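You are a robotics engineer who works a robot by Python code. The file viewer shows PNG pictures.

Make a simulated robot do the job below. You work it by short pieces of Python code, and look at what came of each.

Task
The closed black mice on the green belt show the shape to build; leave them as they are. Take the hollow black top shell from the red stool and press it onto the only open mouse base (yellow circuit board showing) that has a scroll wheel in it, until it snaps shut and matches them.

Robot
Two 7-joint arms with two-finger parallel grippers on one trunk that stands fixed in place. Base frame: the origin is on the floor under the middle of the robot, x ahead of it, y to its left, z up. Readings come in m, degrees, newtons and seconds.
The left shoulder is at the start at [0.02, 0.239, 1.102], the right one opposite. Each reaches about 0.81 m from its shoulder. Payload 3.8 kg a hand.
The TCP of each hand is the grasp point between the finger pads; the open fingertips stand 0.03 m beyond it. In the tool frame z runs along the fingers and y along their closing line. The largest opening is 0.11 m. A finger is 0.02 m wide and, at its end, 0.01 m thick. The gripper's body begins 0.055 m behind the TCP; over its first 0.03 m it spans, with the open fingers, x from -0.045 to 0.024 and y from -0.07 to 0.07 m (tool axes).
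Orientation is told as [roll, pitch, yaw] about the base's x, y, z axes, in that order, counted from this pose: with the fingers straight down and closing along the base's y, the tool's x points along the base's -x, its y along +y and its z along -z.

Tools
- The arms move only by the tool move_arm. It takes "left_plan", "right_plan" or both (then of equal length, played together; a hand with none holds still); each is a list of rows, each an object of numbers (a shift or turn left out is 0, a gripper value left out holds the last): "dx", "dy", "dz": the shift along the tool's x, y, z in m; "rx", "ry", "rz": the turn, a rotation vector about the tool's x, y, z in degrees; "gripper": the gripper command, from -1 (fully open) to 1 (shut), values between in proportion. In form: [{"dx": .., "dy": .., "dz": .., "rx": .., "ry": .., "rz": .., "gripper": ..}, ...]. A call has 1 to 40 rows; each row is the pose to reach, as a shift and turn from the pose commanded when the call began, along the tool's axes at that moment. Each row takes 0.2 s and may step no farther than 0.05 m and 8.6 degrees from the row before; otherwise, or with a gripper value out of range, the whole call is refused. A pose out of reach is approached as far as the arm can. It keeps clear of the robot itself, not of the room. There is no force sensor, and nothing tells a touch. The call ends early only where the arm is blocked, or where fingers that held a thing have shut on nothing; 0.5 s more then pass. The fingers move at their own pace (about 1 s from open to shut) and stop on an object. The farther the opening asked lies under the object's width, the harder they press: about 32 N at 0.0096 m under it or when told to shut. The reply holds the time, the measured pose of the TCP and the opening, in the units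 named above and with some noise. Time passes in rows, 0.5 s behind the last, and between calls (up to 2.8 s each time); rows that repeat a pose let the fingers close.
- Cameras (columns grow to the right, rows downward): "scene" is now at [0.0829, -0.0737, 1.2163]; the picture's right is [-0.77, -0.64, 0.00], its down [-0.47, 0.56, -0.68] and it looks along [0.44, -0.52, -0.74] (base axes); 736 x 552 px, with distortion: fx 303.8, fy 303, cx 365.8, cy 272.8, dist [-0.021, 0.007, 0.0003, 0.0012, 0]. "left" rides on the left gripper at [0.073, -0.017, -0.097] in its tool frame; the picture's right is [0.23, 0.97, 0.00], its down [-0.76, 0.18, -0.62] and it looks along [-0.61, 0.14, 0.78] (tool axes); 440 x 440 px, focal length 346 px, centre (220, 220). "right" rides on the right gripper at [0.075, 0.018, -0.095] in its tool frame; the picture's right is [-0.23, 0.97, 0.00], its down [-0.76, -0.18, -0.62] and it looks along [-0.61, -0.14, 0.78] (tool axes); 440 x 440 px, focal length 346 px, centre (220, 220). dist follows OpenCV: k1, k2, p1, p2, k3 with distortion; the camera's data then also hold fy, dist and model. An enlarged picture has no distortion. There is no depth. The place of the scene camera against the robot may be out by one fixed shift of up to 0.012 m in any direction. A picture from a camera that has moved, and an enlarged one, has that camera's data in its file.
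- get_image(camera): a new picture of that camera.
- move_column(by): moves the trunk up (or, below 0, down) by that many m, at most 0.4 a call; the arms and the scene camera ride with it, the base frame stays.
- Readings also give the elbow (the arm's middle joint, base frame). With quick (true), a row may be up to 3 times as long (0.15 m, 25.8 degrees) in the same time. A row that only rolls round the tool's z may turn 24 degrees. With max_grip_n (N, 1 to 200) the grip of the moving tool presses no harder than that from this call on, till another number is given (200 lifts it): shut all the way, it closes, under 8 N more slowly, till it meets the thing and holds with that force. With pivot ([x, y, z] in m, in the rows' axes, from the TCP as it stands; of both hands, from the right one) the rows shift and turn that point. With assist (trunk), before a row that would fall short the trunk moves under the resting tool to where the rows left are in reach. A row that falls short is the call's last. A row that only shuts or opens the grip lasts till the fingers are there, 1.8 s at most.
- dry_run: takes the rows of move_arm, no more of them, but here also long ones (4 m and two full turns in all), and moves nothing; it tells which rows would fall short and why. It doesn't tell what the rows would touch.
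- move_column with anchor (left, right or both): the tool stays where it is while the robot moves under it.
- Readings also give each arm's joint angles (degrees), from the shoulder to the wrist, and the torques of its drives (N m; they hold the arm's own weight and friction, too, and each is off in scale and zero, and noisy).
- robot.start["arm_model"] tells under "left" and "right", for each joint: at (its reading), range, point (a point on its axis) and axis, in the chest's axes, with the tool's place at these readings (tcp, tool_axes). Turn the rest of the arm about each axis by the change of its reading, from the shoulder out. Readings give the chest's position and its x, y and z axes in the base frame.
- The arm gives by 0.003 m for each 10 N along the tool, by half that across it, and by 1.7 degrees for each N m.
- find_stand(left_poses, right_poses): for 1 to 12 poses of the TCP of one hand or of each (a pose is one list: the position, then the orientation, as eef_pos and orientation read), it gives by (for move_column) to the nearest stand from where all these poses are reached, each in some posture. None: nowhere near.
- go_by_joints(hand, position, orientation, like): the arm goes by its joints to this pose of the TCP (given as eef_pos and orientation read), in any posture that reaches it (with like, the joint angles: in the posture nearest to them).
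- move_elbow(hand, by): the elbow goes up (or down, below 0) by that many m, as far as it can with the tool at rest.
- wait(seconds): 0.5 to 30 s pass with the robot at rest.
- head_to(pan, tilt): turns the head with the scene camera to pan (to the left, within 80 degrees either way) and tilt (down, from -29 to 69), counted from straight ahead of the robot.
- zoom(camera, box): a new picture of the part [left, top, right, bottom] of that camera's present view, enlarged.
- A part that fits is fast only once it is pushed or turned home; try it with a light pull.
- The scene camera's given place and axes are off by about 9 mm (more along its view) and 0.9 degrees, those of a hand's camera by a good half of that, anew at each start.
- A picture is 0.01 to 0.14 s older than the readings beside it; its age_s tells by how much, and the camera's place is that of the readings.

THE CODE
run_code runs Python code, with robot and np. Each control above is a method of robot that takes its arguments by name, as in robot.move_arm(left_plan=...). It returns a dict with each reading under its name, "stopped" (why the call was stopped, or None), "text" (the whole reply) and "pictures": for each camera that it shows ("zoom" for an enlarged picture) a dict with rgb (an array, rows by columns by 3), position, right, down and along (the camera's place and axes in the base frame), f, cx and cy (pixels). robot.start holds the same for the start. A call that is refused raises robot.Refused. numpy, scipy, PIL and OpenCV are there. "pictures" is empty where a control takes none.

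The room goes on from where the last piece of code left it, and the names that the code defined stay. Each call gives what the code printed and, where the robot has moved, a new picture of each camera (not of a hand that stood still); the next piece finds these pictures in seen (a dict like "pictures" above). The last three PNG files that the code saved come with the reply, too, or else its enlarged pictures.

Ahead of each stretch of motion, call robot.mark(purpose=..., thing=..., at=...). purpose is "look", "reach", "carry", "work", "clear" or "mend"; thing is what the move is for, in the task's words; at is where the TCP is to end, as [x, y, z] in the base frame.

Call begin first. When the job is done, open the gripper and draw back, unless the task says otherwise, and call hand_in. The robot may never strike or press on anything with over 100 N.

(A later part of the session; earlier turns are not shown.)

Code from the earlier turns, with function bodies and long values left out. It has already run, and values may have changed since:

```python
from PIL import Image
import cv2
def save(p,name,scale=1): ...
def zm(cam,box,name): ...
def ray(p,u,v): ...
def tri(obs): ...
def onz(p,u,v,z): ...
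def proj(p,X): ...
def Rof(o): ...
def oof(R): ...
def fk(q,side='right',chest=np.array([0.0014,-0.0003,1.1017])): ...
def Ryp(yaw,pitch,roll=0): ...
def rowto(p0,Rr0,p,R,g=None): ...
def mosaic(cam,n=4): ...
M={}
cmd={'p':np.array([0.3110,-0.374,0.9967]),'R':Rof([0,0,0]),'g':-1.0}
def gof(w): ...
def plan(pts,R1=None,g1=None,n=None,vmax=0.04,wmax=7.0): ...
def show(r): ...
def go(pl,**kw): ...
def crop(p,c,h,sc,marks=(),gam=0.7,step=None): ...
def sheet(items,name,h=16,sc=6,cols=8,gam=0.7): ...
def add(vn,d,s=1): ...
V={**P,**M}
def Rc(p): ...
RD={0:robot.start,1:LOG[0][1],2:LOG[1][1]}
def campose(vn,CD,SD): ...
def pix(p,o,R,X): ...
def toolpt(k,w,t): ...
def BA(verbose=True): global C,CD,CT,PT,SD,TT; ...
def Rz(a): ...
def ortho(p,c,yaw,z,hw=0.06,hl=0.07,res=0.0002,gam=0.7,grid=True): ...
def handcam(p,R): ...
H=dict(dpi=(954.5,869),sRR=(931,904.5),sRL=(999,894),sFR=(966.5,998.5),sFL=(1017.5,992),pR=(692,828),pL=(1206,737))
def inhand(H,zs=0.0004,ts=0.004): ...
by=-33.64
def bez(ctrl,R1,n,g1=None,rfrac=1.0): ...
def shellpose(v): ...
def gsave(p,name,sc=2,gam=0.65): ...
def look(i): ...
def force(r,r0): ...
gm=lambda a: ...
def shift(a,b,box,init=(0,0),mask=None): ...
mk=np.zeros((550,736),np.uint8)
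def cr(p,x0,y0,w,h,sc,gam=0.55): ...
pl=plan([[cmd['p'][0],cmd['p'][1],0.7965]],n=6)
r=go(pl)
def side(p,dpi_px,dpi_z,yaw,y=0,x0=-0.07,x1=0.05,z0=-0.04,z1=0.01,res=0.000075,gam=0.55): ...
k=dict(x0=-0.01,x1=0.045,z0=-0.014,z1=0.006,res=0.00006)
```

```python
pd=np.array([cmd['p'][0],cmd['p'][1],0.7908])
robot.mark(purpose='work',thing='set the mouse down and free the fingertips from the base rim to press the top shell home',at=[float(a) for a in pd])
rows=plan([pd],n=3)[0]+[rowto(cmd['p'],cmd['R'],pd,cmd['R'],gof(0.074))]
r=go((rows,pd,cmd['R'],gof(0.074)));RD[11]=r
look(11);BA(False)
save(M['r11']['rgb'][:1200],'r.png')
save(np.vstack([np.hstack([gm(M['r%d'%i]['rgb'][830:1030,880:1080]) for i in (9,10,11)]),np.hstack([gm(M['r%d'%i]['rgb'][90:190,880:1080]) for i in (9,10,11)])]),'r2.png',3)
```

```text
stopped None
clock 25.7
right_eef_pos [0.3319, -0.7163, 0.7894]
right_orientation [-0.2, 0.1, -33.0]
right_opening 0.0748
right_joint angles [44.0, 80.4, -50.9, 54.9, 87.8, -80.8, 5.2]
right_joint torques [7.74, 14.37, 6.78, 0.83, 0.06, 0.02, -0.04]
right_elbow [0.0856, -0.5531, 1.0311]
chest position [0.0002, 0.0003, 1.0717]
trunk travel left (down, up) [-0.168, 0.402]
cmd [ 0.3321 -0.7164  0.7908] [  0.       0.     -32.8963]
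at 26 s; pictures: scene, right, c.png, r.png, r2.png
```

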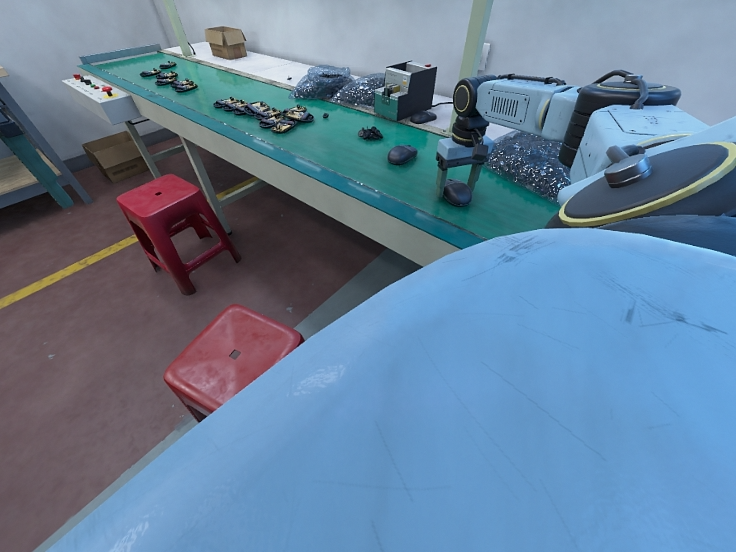

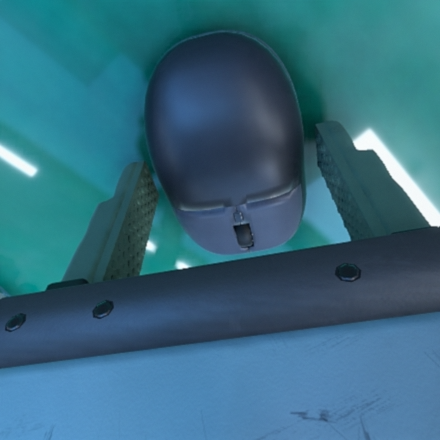

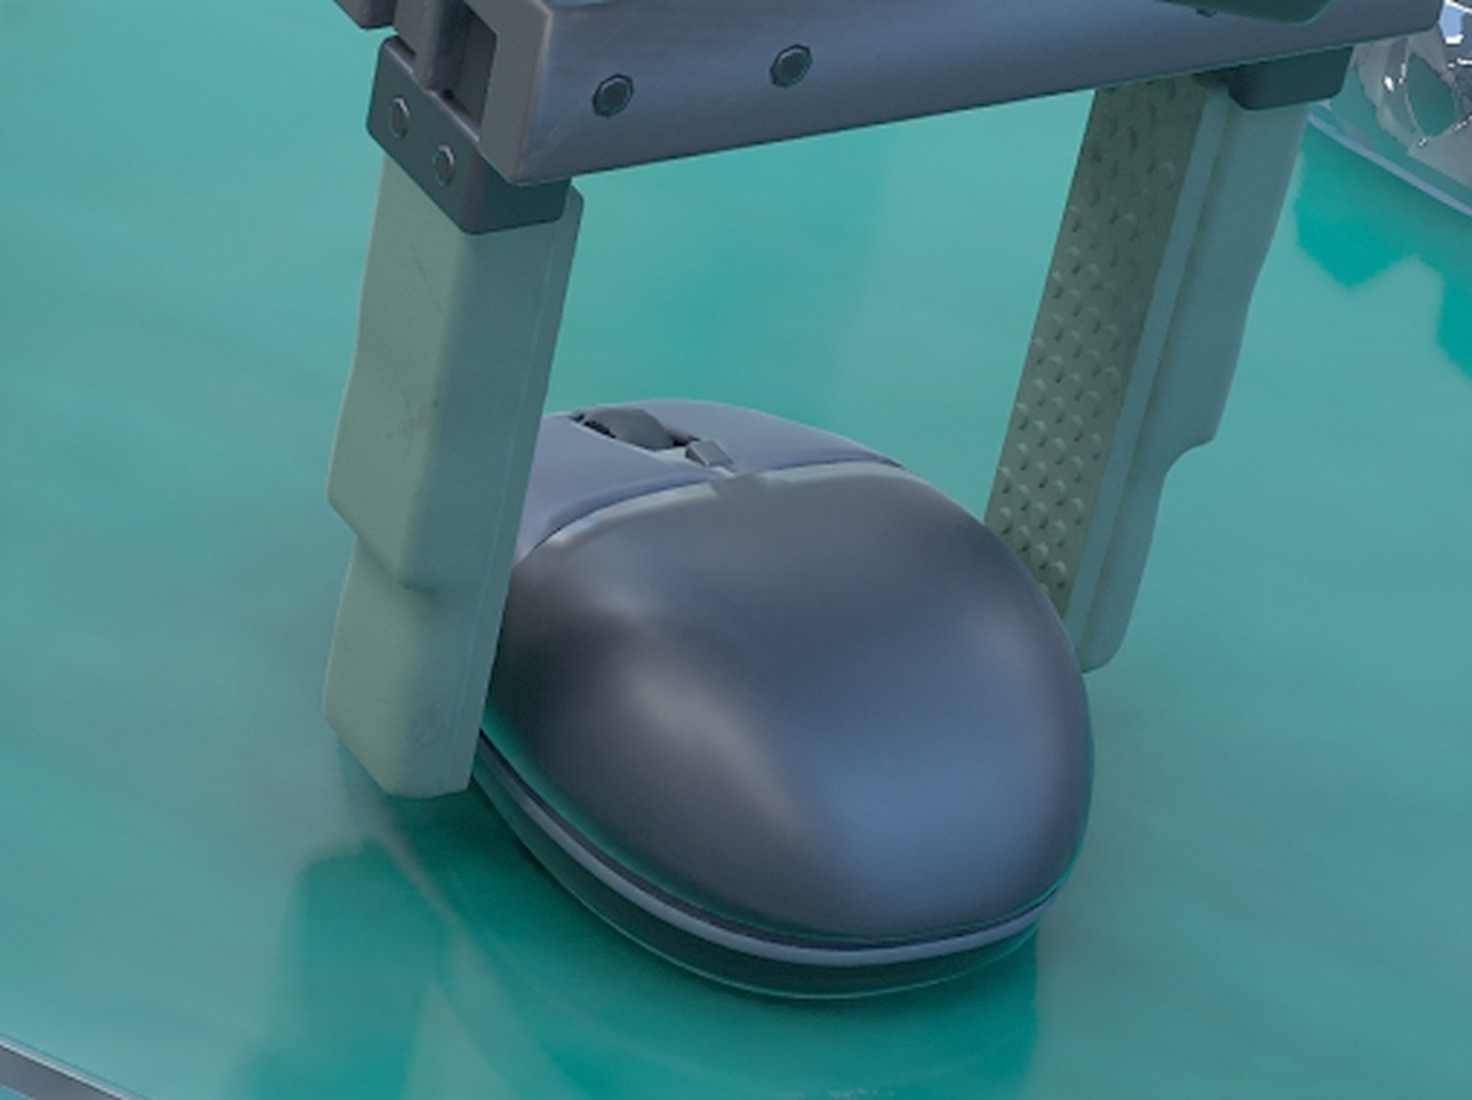

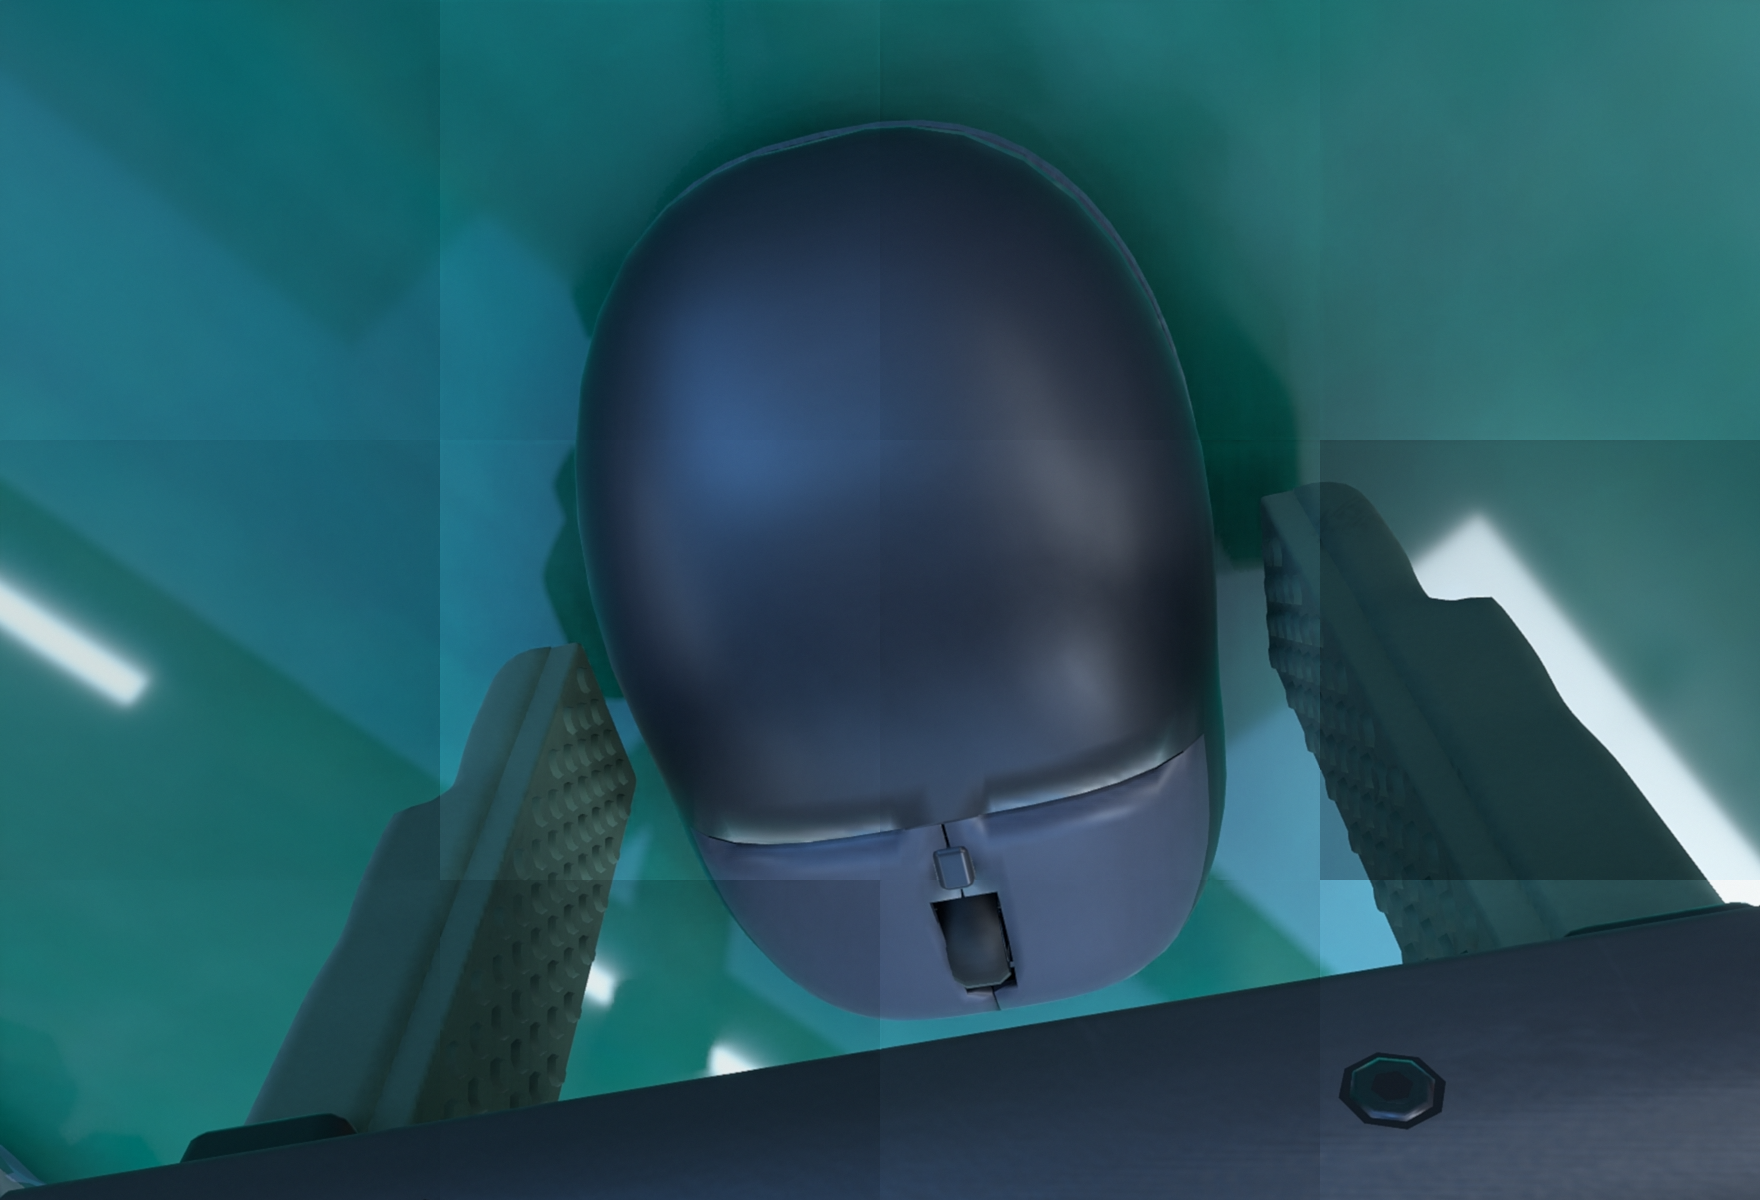

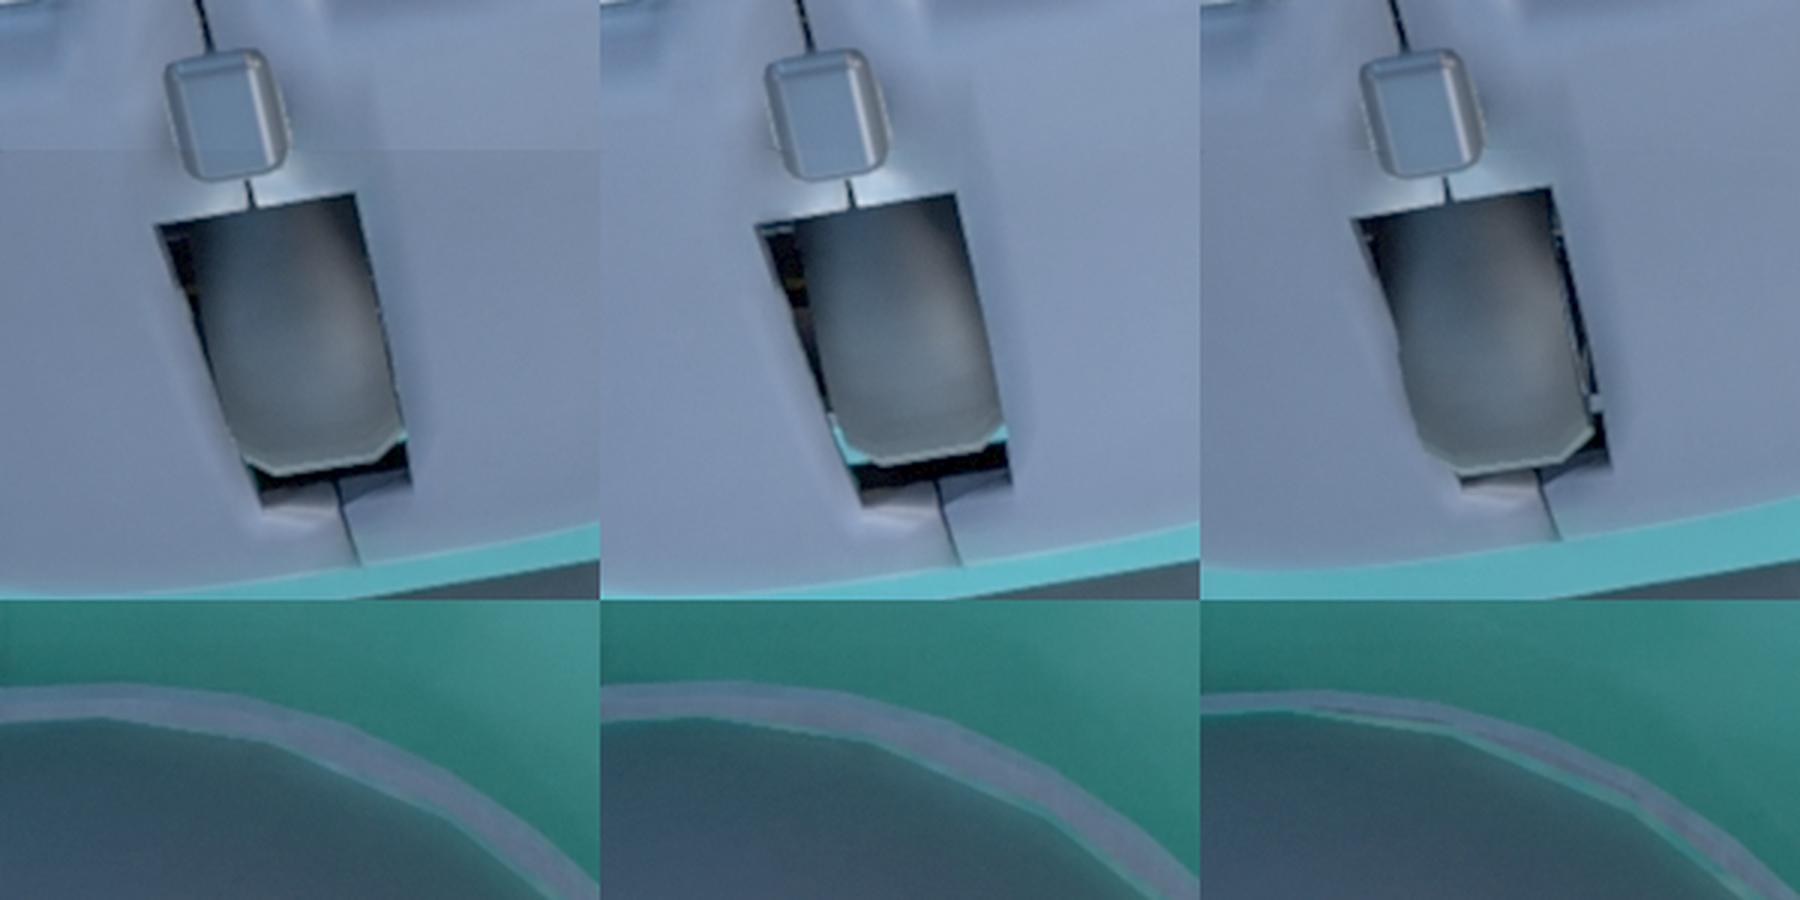

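```python
k=dict(x0=-0.01,x1=0.045,z0=-0.014,z1=0.006,res=0.00006)
a,b=V['b6']['rgb'],V['b11']['rgb']
sd_=shift(a,b,(355,130,392,152),(-19,85));print('base',shift(a,b,(240,390,540,510),(0,4),mk>0),'bg',shift(a,b,(690,40,730,100)),'dpi',sd_)
save(np.vstack([np.hstack([side(C['sample6'],(409,163),0.7839,-92.3,**k),side(C['sample'],(502,283),0.7839,-92.3,**k)]),np.hstack([side(C['b11'],np.array([373,140])+sd_,0.785,by,**k),side(C['b10'],(357,204),0.791,by,**k)])]),'a.png')
save(np.vstack([cr(V['b9'],234,427,320,82,5),cr(V['b11'],237,423,320,82,5),cr(V['sample6'],190,315,320,82,5)]),'b.png')
H11=dict(dpi=(953,868.5),sRR=(929.5,902.5),sRL=(997.5,892),sFR=(966.5,992.5),sFL=(1017.5,986),pR=(691,829.5),pL=(1204,734.5))
x11=inhand(H11,0.01,0.1);x6=inhand(H,0.01,0.1)
# top profile of the sample in its mid plane, to find the crown
save(side(C['sample2'],(411,161),0.7839,-92.3),'c.png')
```

```text
base [2.9652 2.8647] bg [ 0.8447 -3.0948] dpi [-17.9002  84.708 ]
[ 0.0011 -0.0004  0.0348] [ 0.0686  1.5451 -0.236 ] 5.443807442496243
[ 0.0005 -0.0001  0.0349] [ 0.0192  0.1309 -0.745 ] 3.5139344029471506
at 26 s; pictures: a.png, b.png, c.png
```

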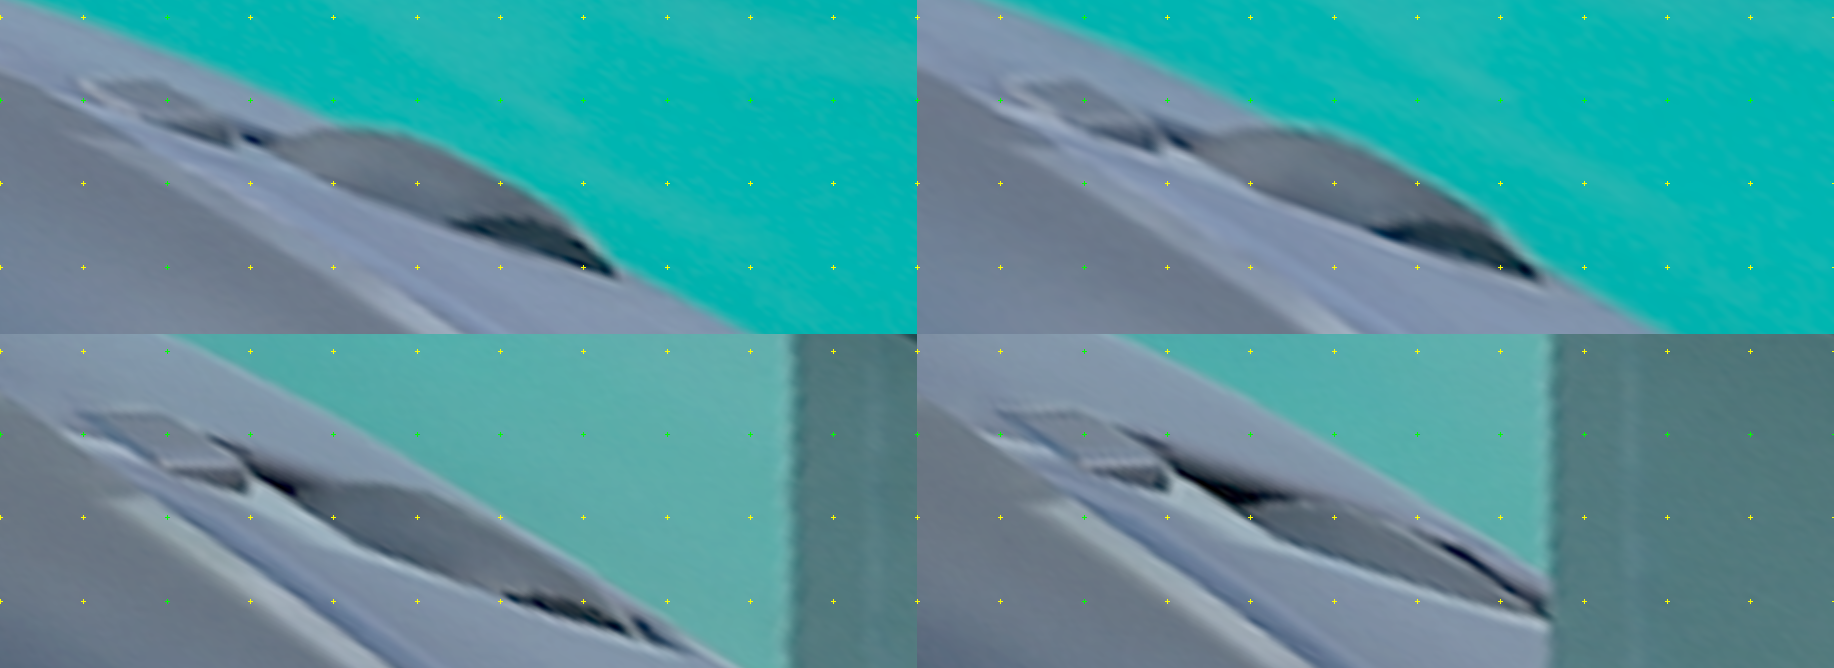

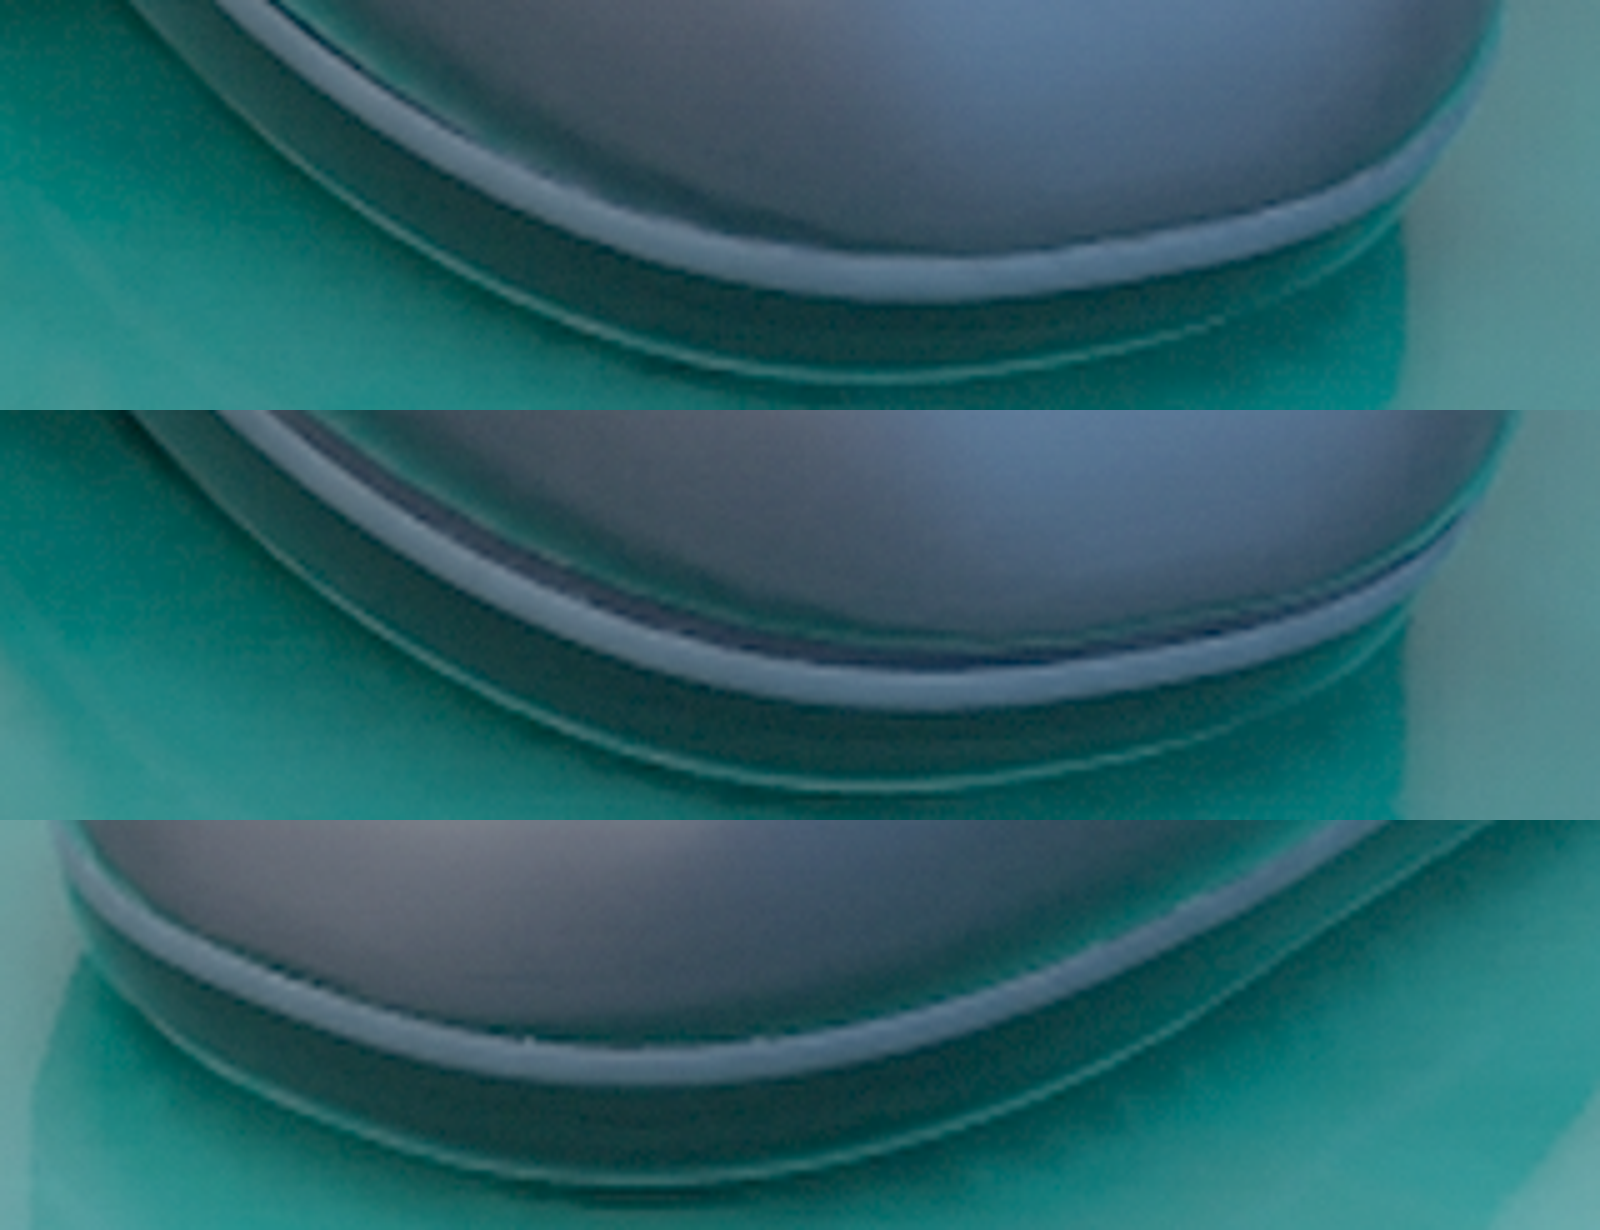

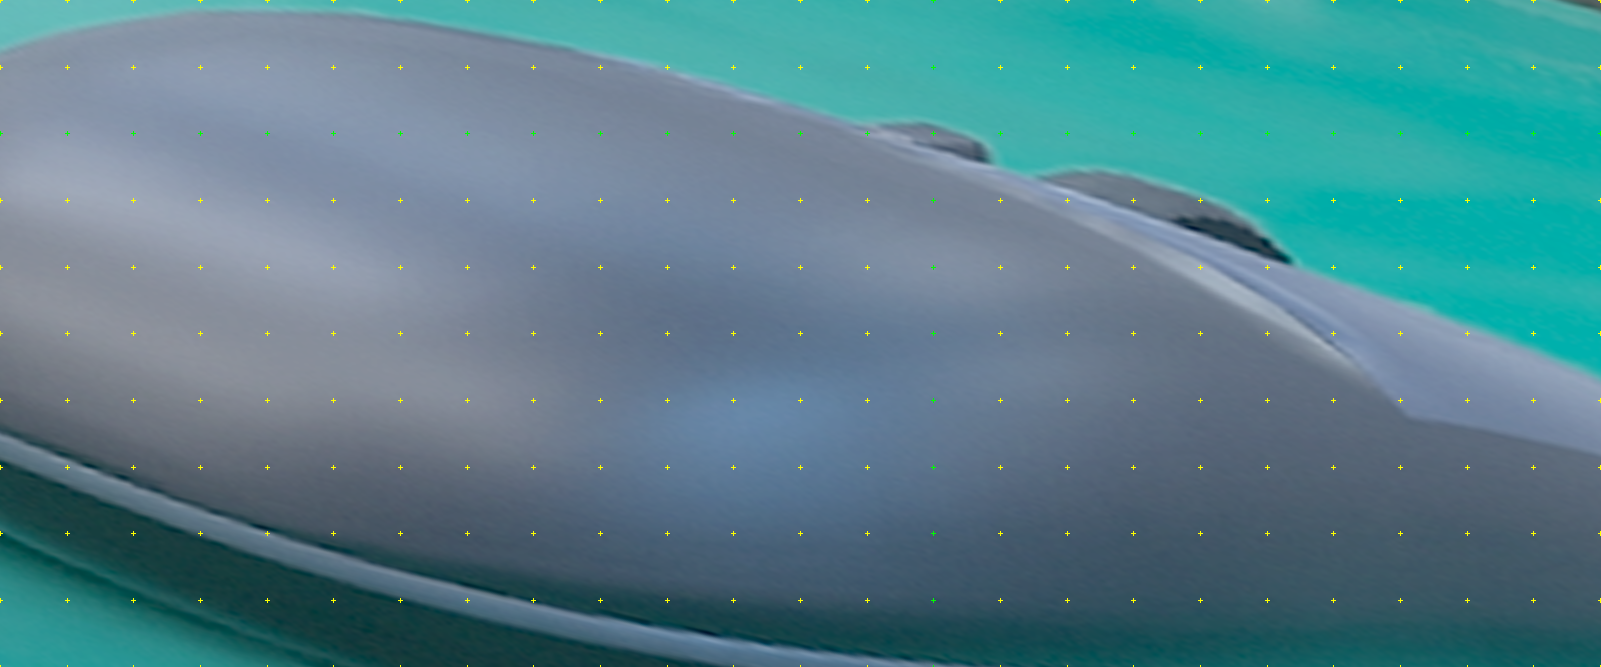

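```python
pxy=cmd['p']+cmd['R']@[-0.003,-0.0004,0]
def at(z): return np.array([pxy[0],pxy[1],z])
robot.mark(purpose='work',thing='press the top shell from above until it snaps shut',at=[float(a) for a in at(0.817)])
p0,Rr=cmd['p'],cmd['R']
rows=[rowto(p0,Rr,p0+[0,0,0.007],Rr),rowto(p0,Rr,0.6*p0+0.4*at(p0[2])+[0,0,0.020],Rr),rowto(p0,Rr,at(0.822),Rr),rowto(p0,Rr,at(0.827),Rr),rowto(p0,Rr,at(0.828),Rr,gof(0.052)),rowto(p0,Rr,at(0.828),Rr,1.0)]
rows+=[rowto(p0,Rr,at(z),Rr,1.0) for z in (0.825,0.821,0.818,0.815,0.812,0.809,0.8075)]
r=go((rows,at(0.8075),Rr,1.0));RD[12]=r
print('force',force(r,RD[6]))
look(12);BA(False)
a,b=V['b6']['rgb'],V['b12']['rgb']
print('base',shift(a,b,(240,390,540,510),(0,4),mk>0),'bg',shift(a,b,(690,40,730,100)))
save(np.vstack([cr(V['b11'],237,423,320,82,5),cr(V['b12'],235,426,320,82,5),cr(V['sample6'],190,315,320,82,5)]),'b.png')
```

```text
stopped None
clock 30.5
right_eef_pos [0.3337, -0.7182, 0.816]
right_orientation [-0.2, -0.3, -33.1]
right_opening 0.0
right_joint angles [46.7, 80.6, -49.0, 54.6, 85.6, -84.6, 4.8]
right_joint torques [2.12, 6.65, 2.24, 0.26, 0.08, 0.19, -0.08]
right_elbow [0.0867, -0.5553, 1.0323]
chest position [-0.001, 0.0014, 1.0715]
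trunk travel left (down, up) [-0.168, 0.402]
cmd [ 0.3344 -0.7184  0.8075] [  0.       0.     -32.8963]
force [  1.9303  -0.8609 -18.9858]
base [1.8943 6.2796] bg [-0.8049  1.2633]
at 31 s; pictures: scene, right, r.png, c.png, b.png
```

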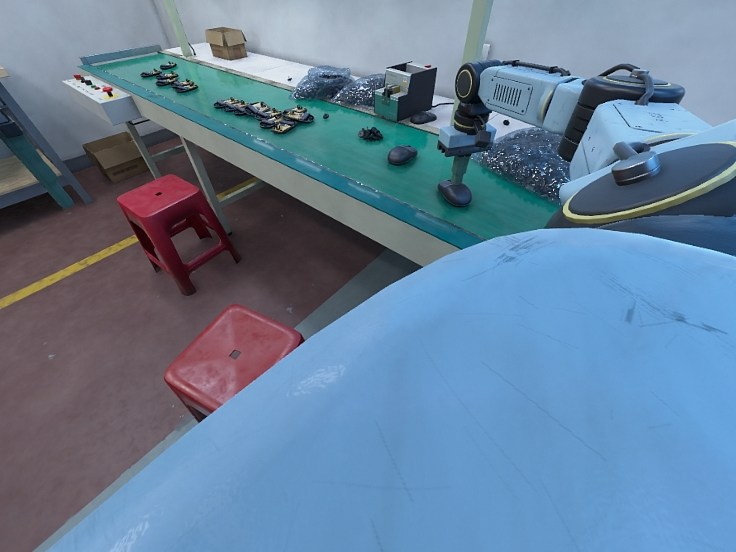

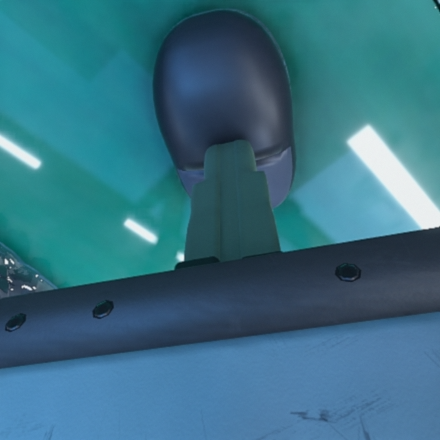

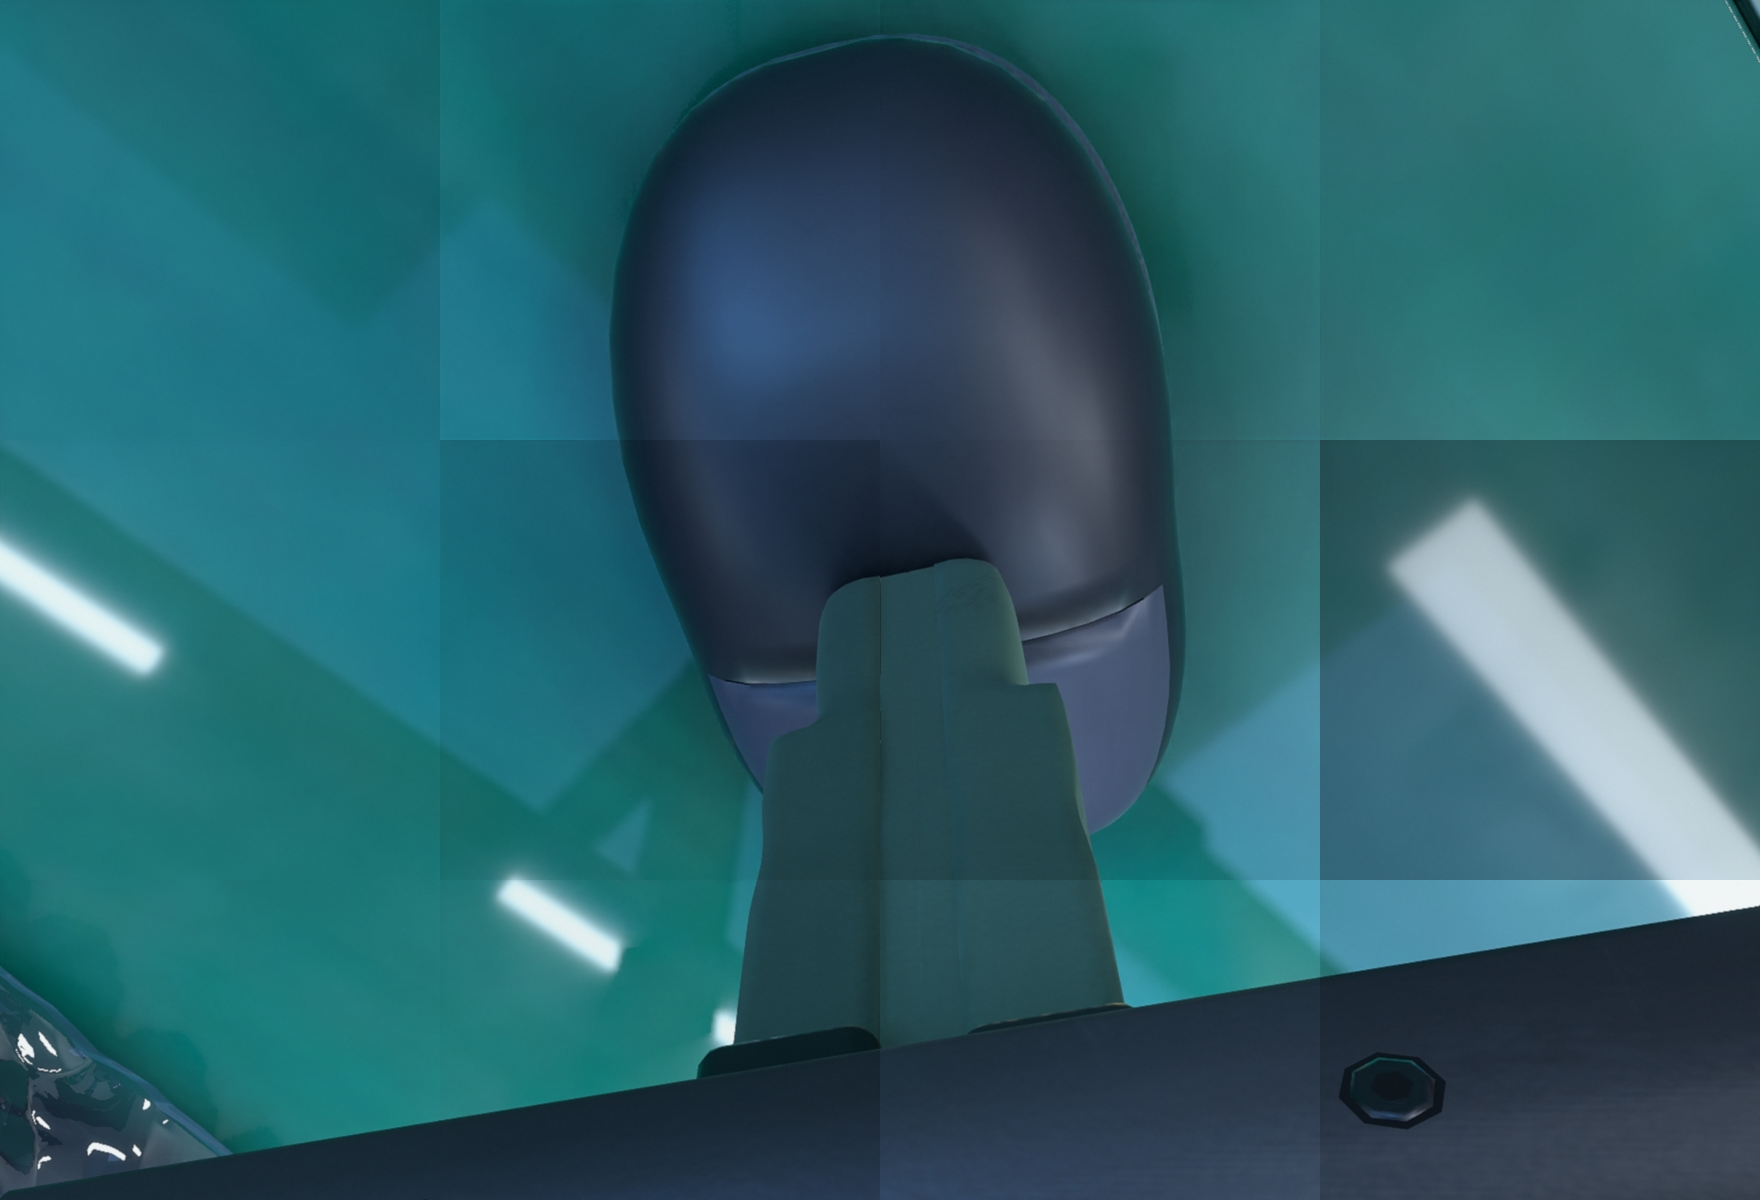

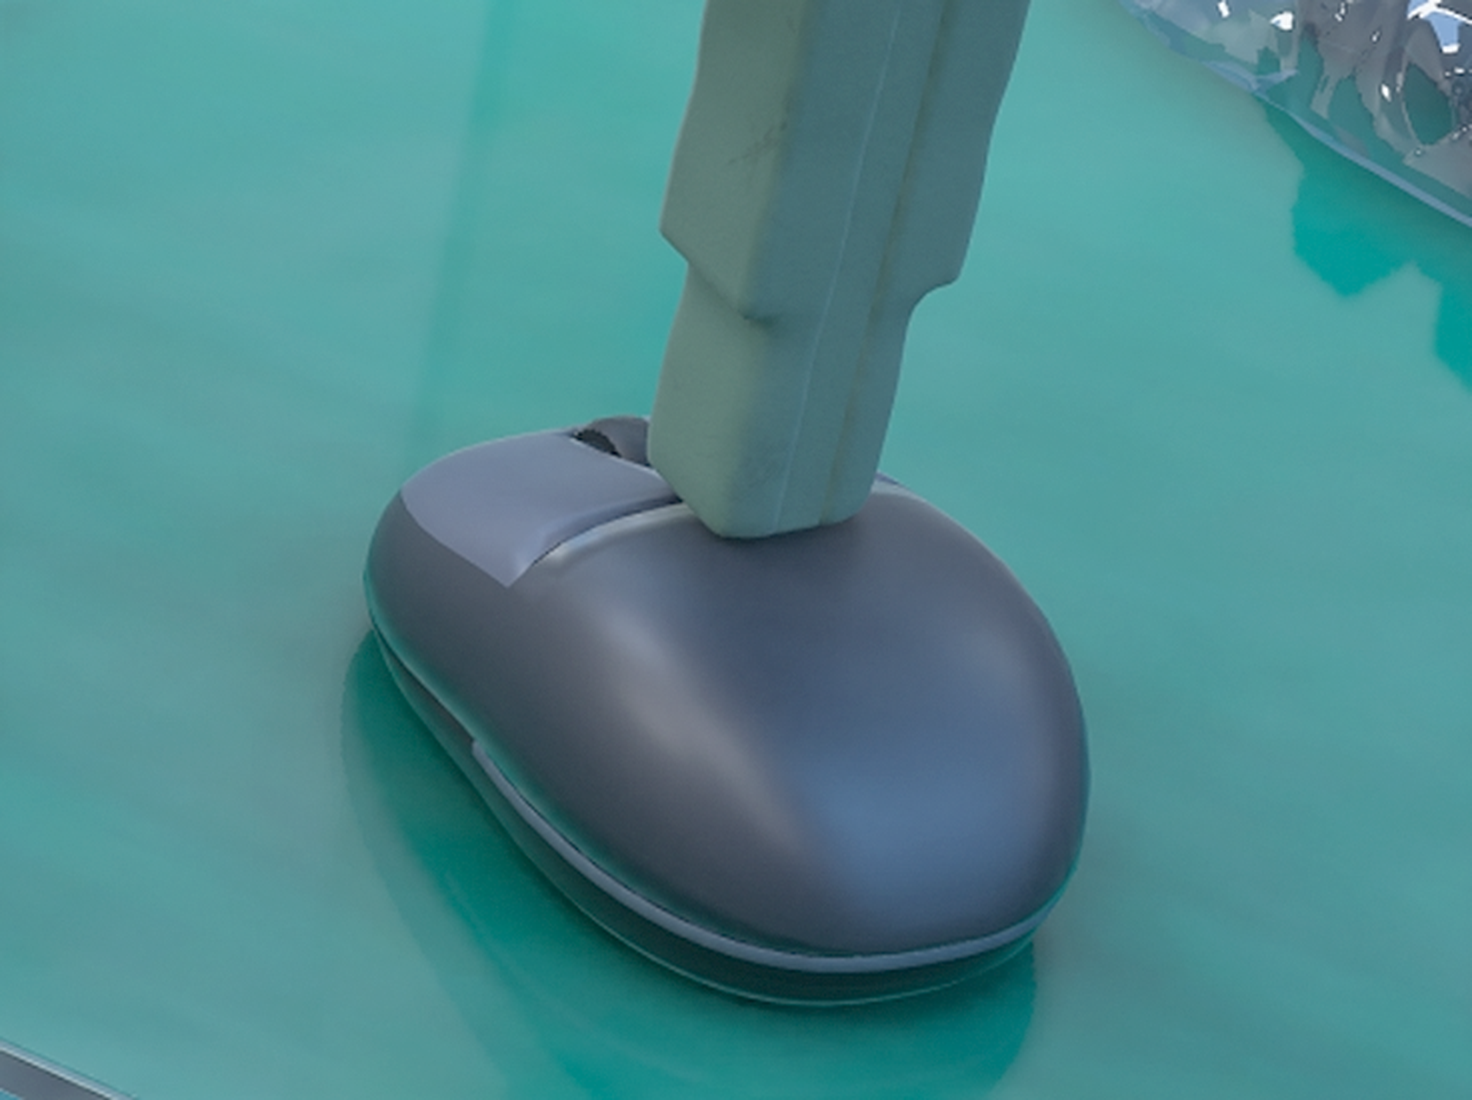

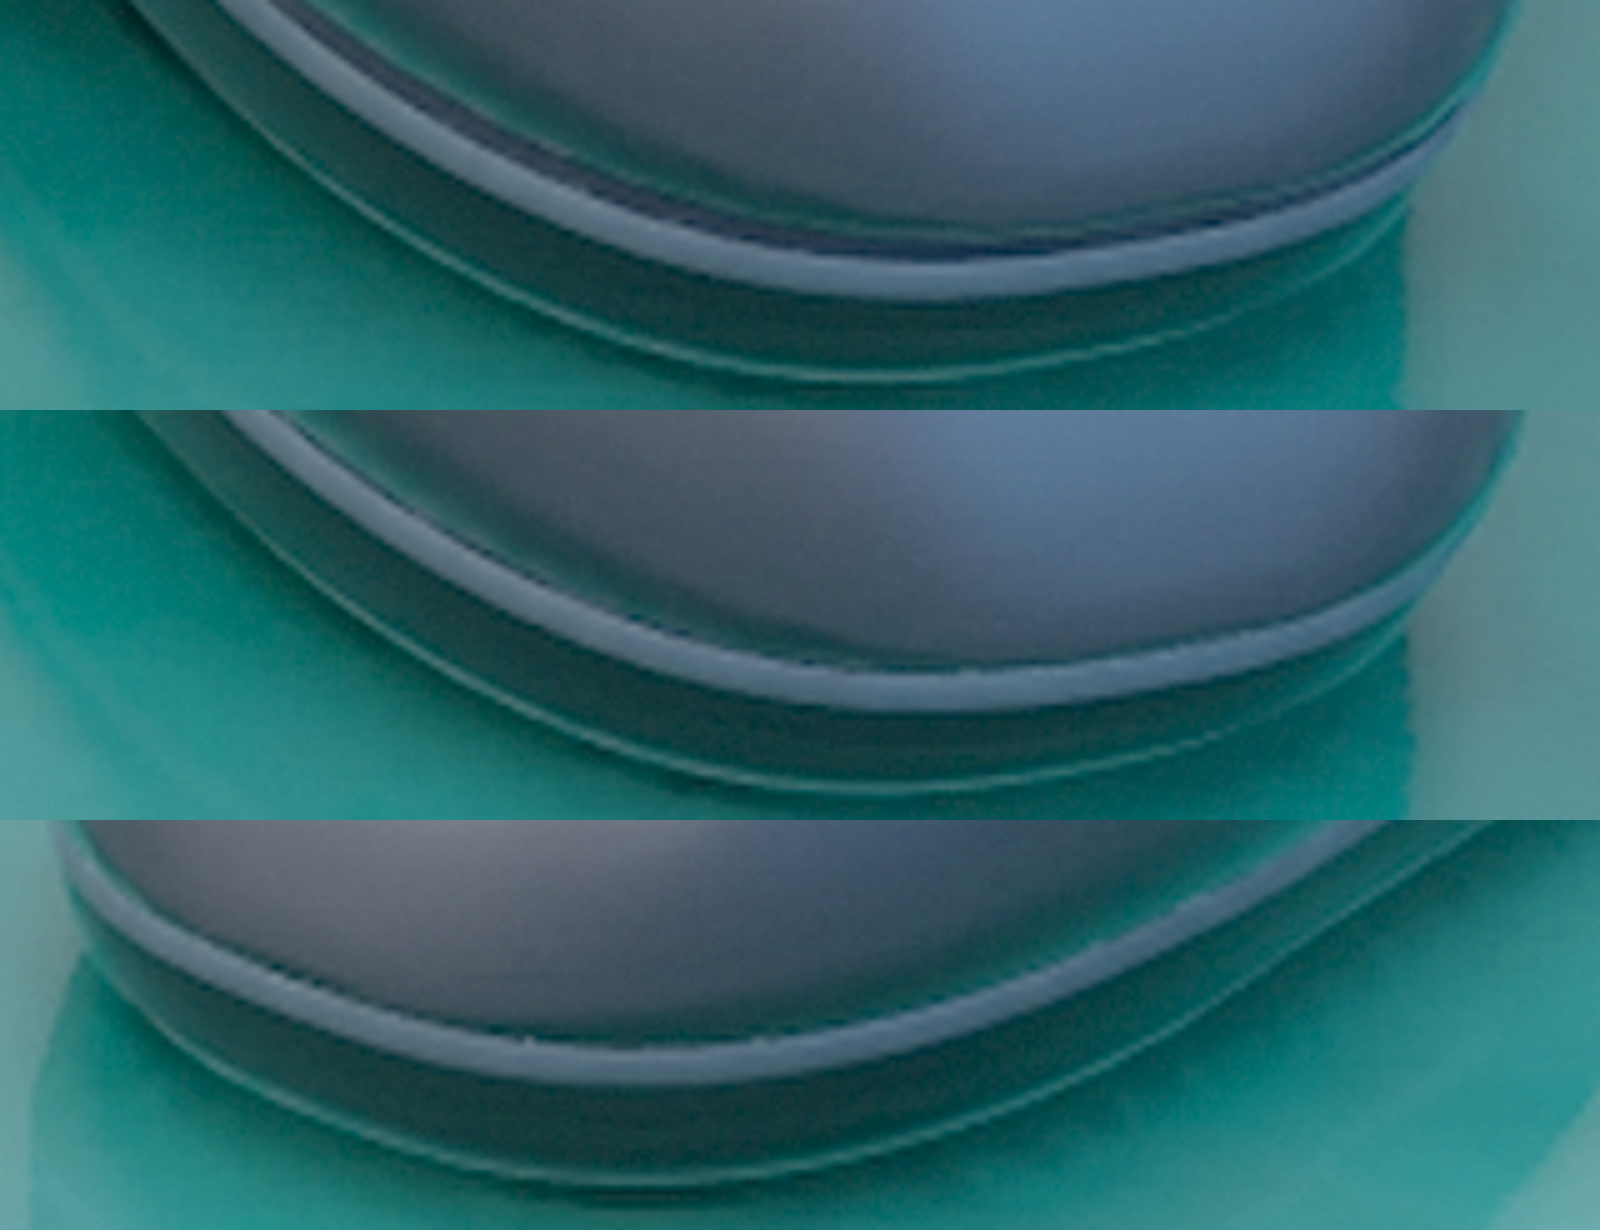

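```python
robot.mark(purpose='work',thing='finish pressing the top shell home and ease off',at=[float(a) for a in at(0.824)])
p0,Rr=cmd['p'],cmd['R']
rows=[rowto(p0,Rr,at(0.805),Rr,1.0),rowto(p0,Rr,at(0.8045),Rr,1.0),rowto(p0,Rr,at(0.811),Rr,1.0),rowto(p0,Rr,at(0.819),Rr,1.0),rowto(p0,Rr,at(0.823),Rr,1.0),rowto(p0,Rr,at(0.825),Rr,gof(0.03)),rowto(p0,Rr,at(0.826),Rr,gof(0.078))]
r=go((rows,at(0.826),Rr,gof(0.078)));RD[13]=r
look(13);BA(False)
a,b=V['b6']['rgb'],V['b13']['rgb']
sd_=shift(a,b,(355,130,392,152),(-19,89));print('base',shift(a,b,(240,390,540,510),(0,4),mk>0),'bg',shift(a,b,(690,40,730,100)),'dpi',sd_)
k=dict(x0=-0.008,x1=0.04,z0=-0.014,z1=0.006,res=0.00006)
top=np.hstack([side(C['sample6'],(409,163),0.7839,-92.3,**k),side(C['b13'],np.array([373,140])+sd_,0.784,by,**k)])[:,:1600]
save(np.vstack([top,cr(V['b12'],235,426,320,82,5),cr(V['b13'],237,423,320,82,5),cr(V['sample6'],190,315,320,82,5)]),'b.png')
```

```text
stopped None
clock 32.4
right_eef_pos [0.3351, -0.7188, 0.8252]
right_orientation [0.2, 0.1, -33.0]
right_opening 0.0782
right_joint angles [47.8, 80.8, -48.2, 54.8, 85.2, -86.5, 4.8]
right_joint torques [7.17, 13.29, 6.82, 1.36, 0.14, 0.11, -0.1]
right_elbow [0.0865, -0.5519, 1.0368]
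chest position [0.0002, -0.0006, 1.071]
trunk travel left (down, up) [-0.168, 0.402]
cmd [ 0.3344 -0.7184  0.826 ] [  0.       0.     -32.8963]
base [2.7658 2.6226] bg [ 0.9068 -3.5173] dpi [-18.2782  88.8085]
at 32 s; pictures: scene, right, r.png, c.png, b.png
```

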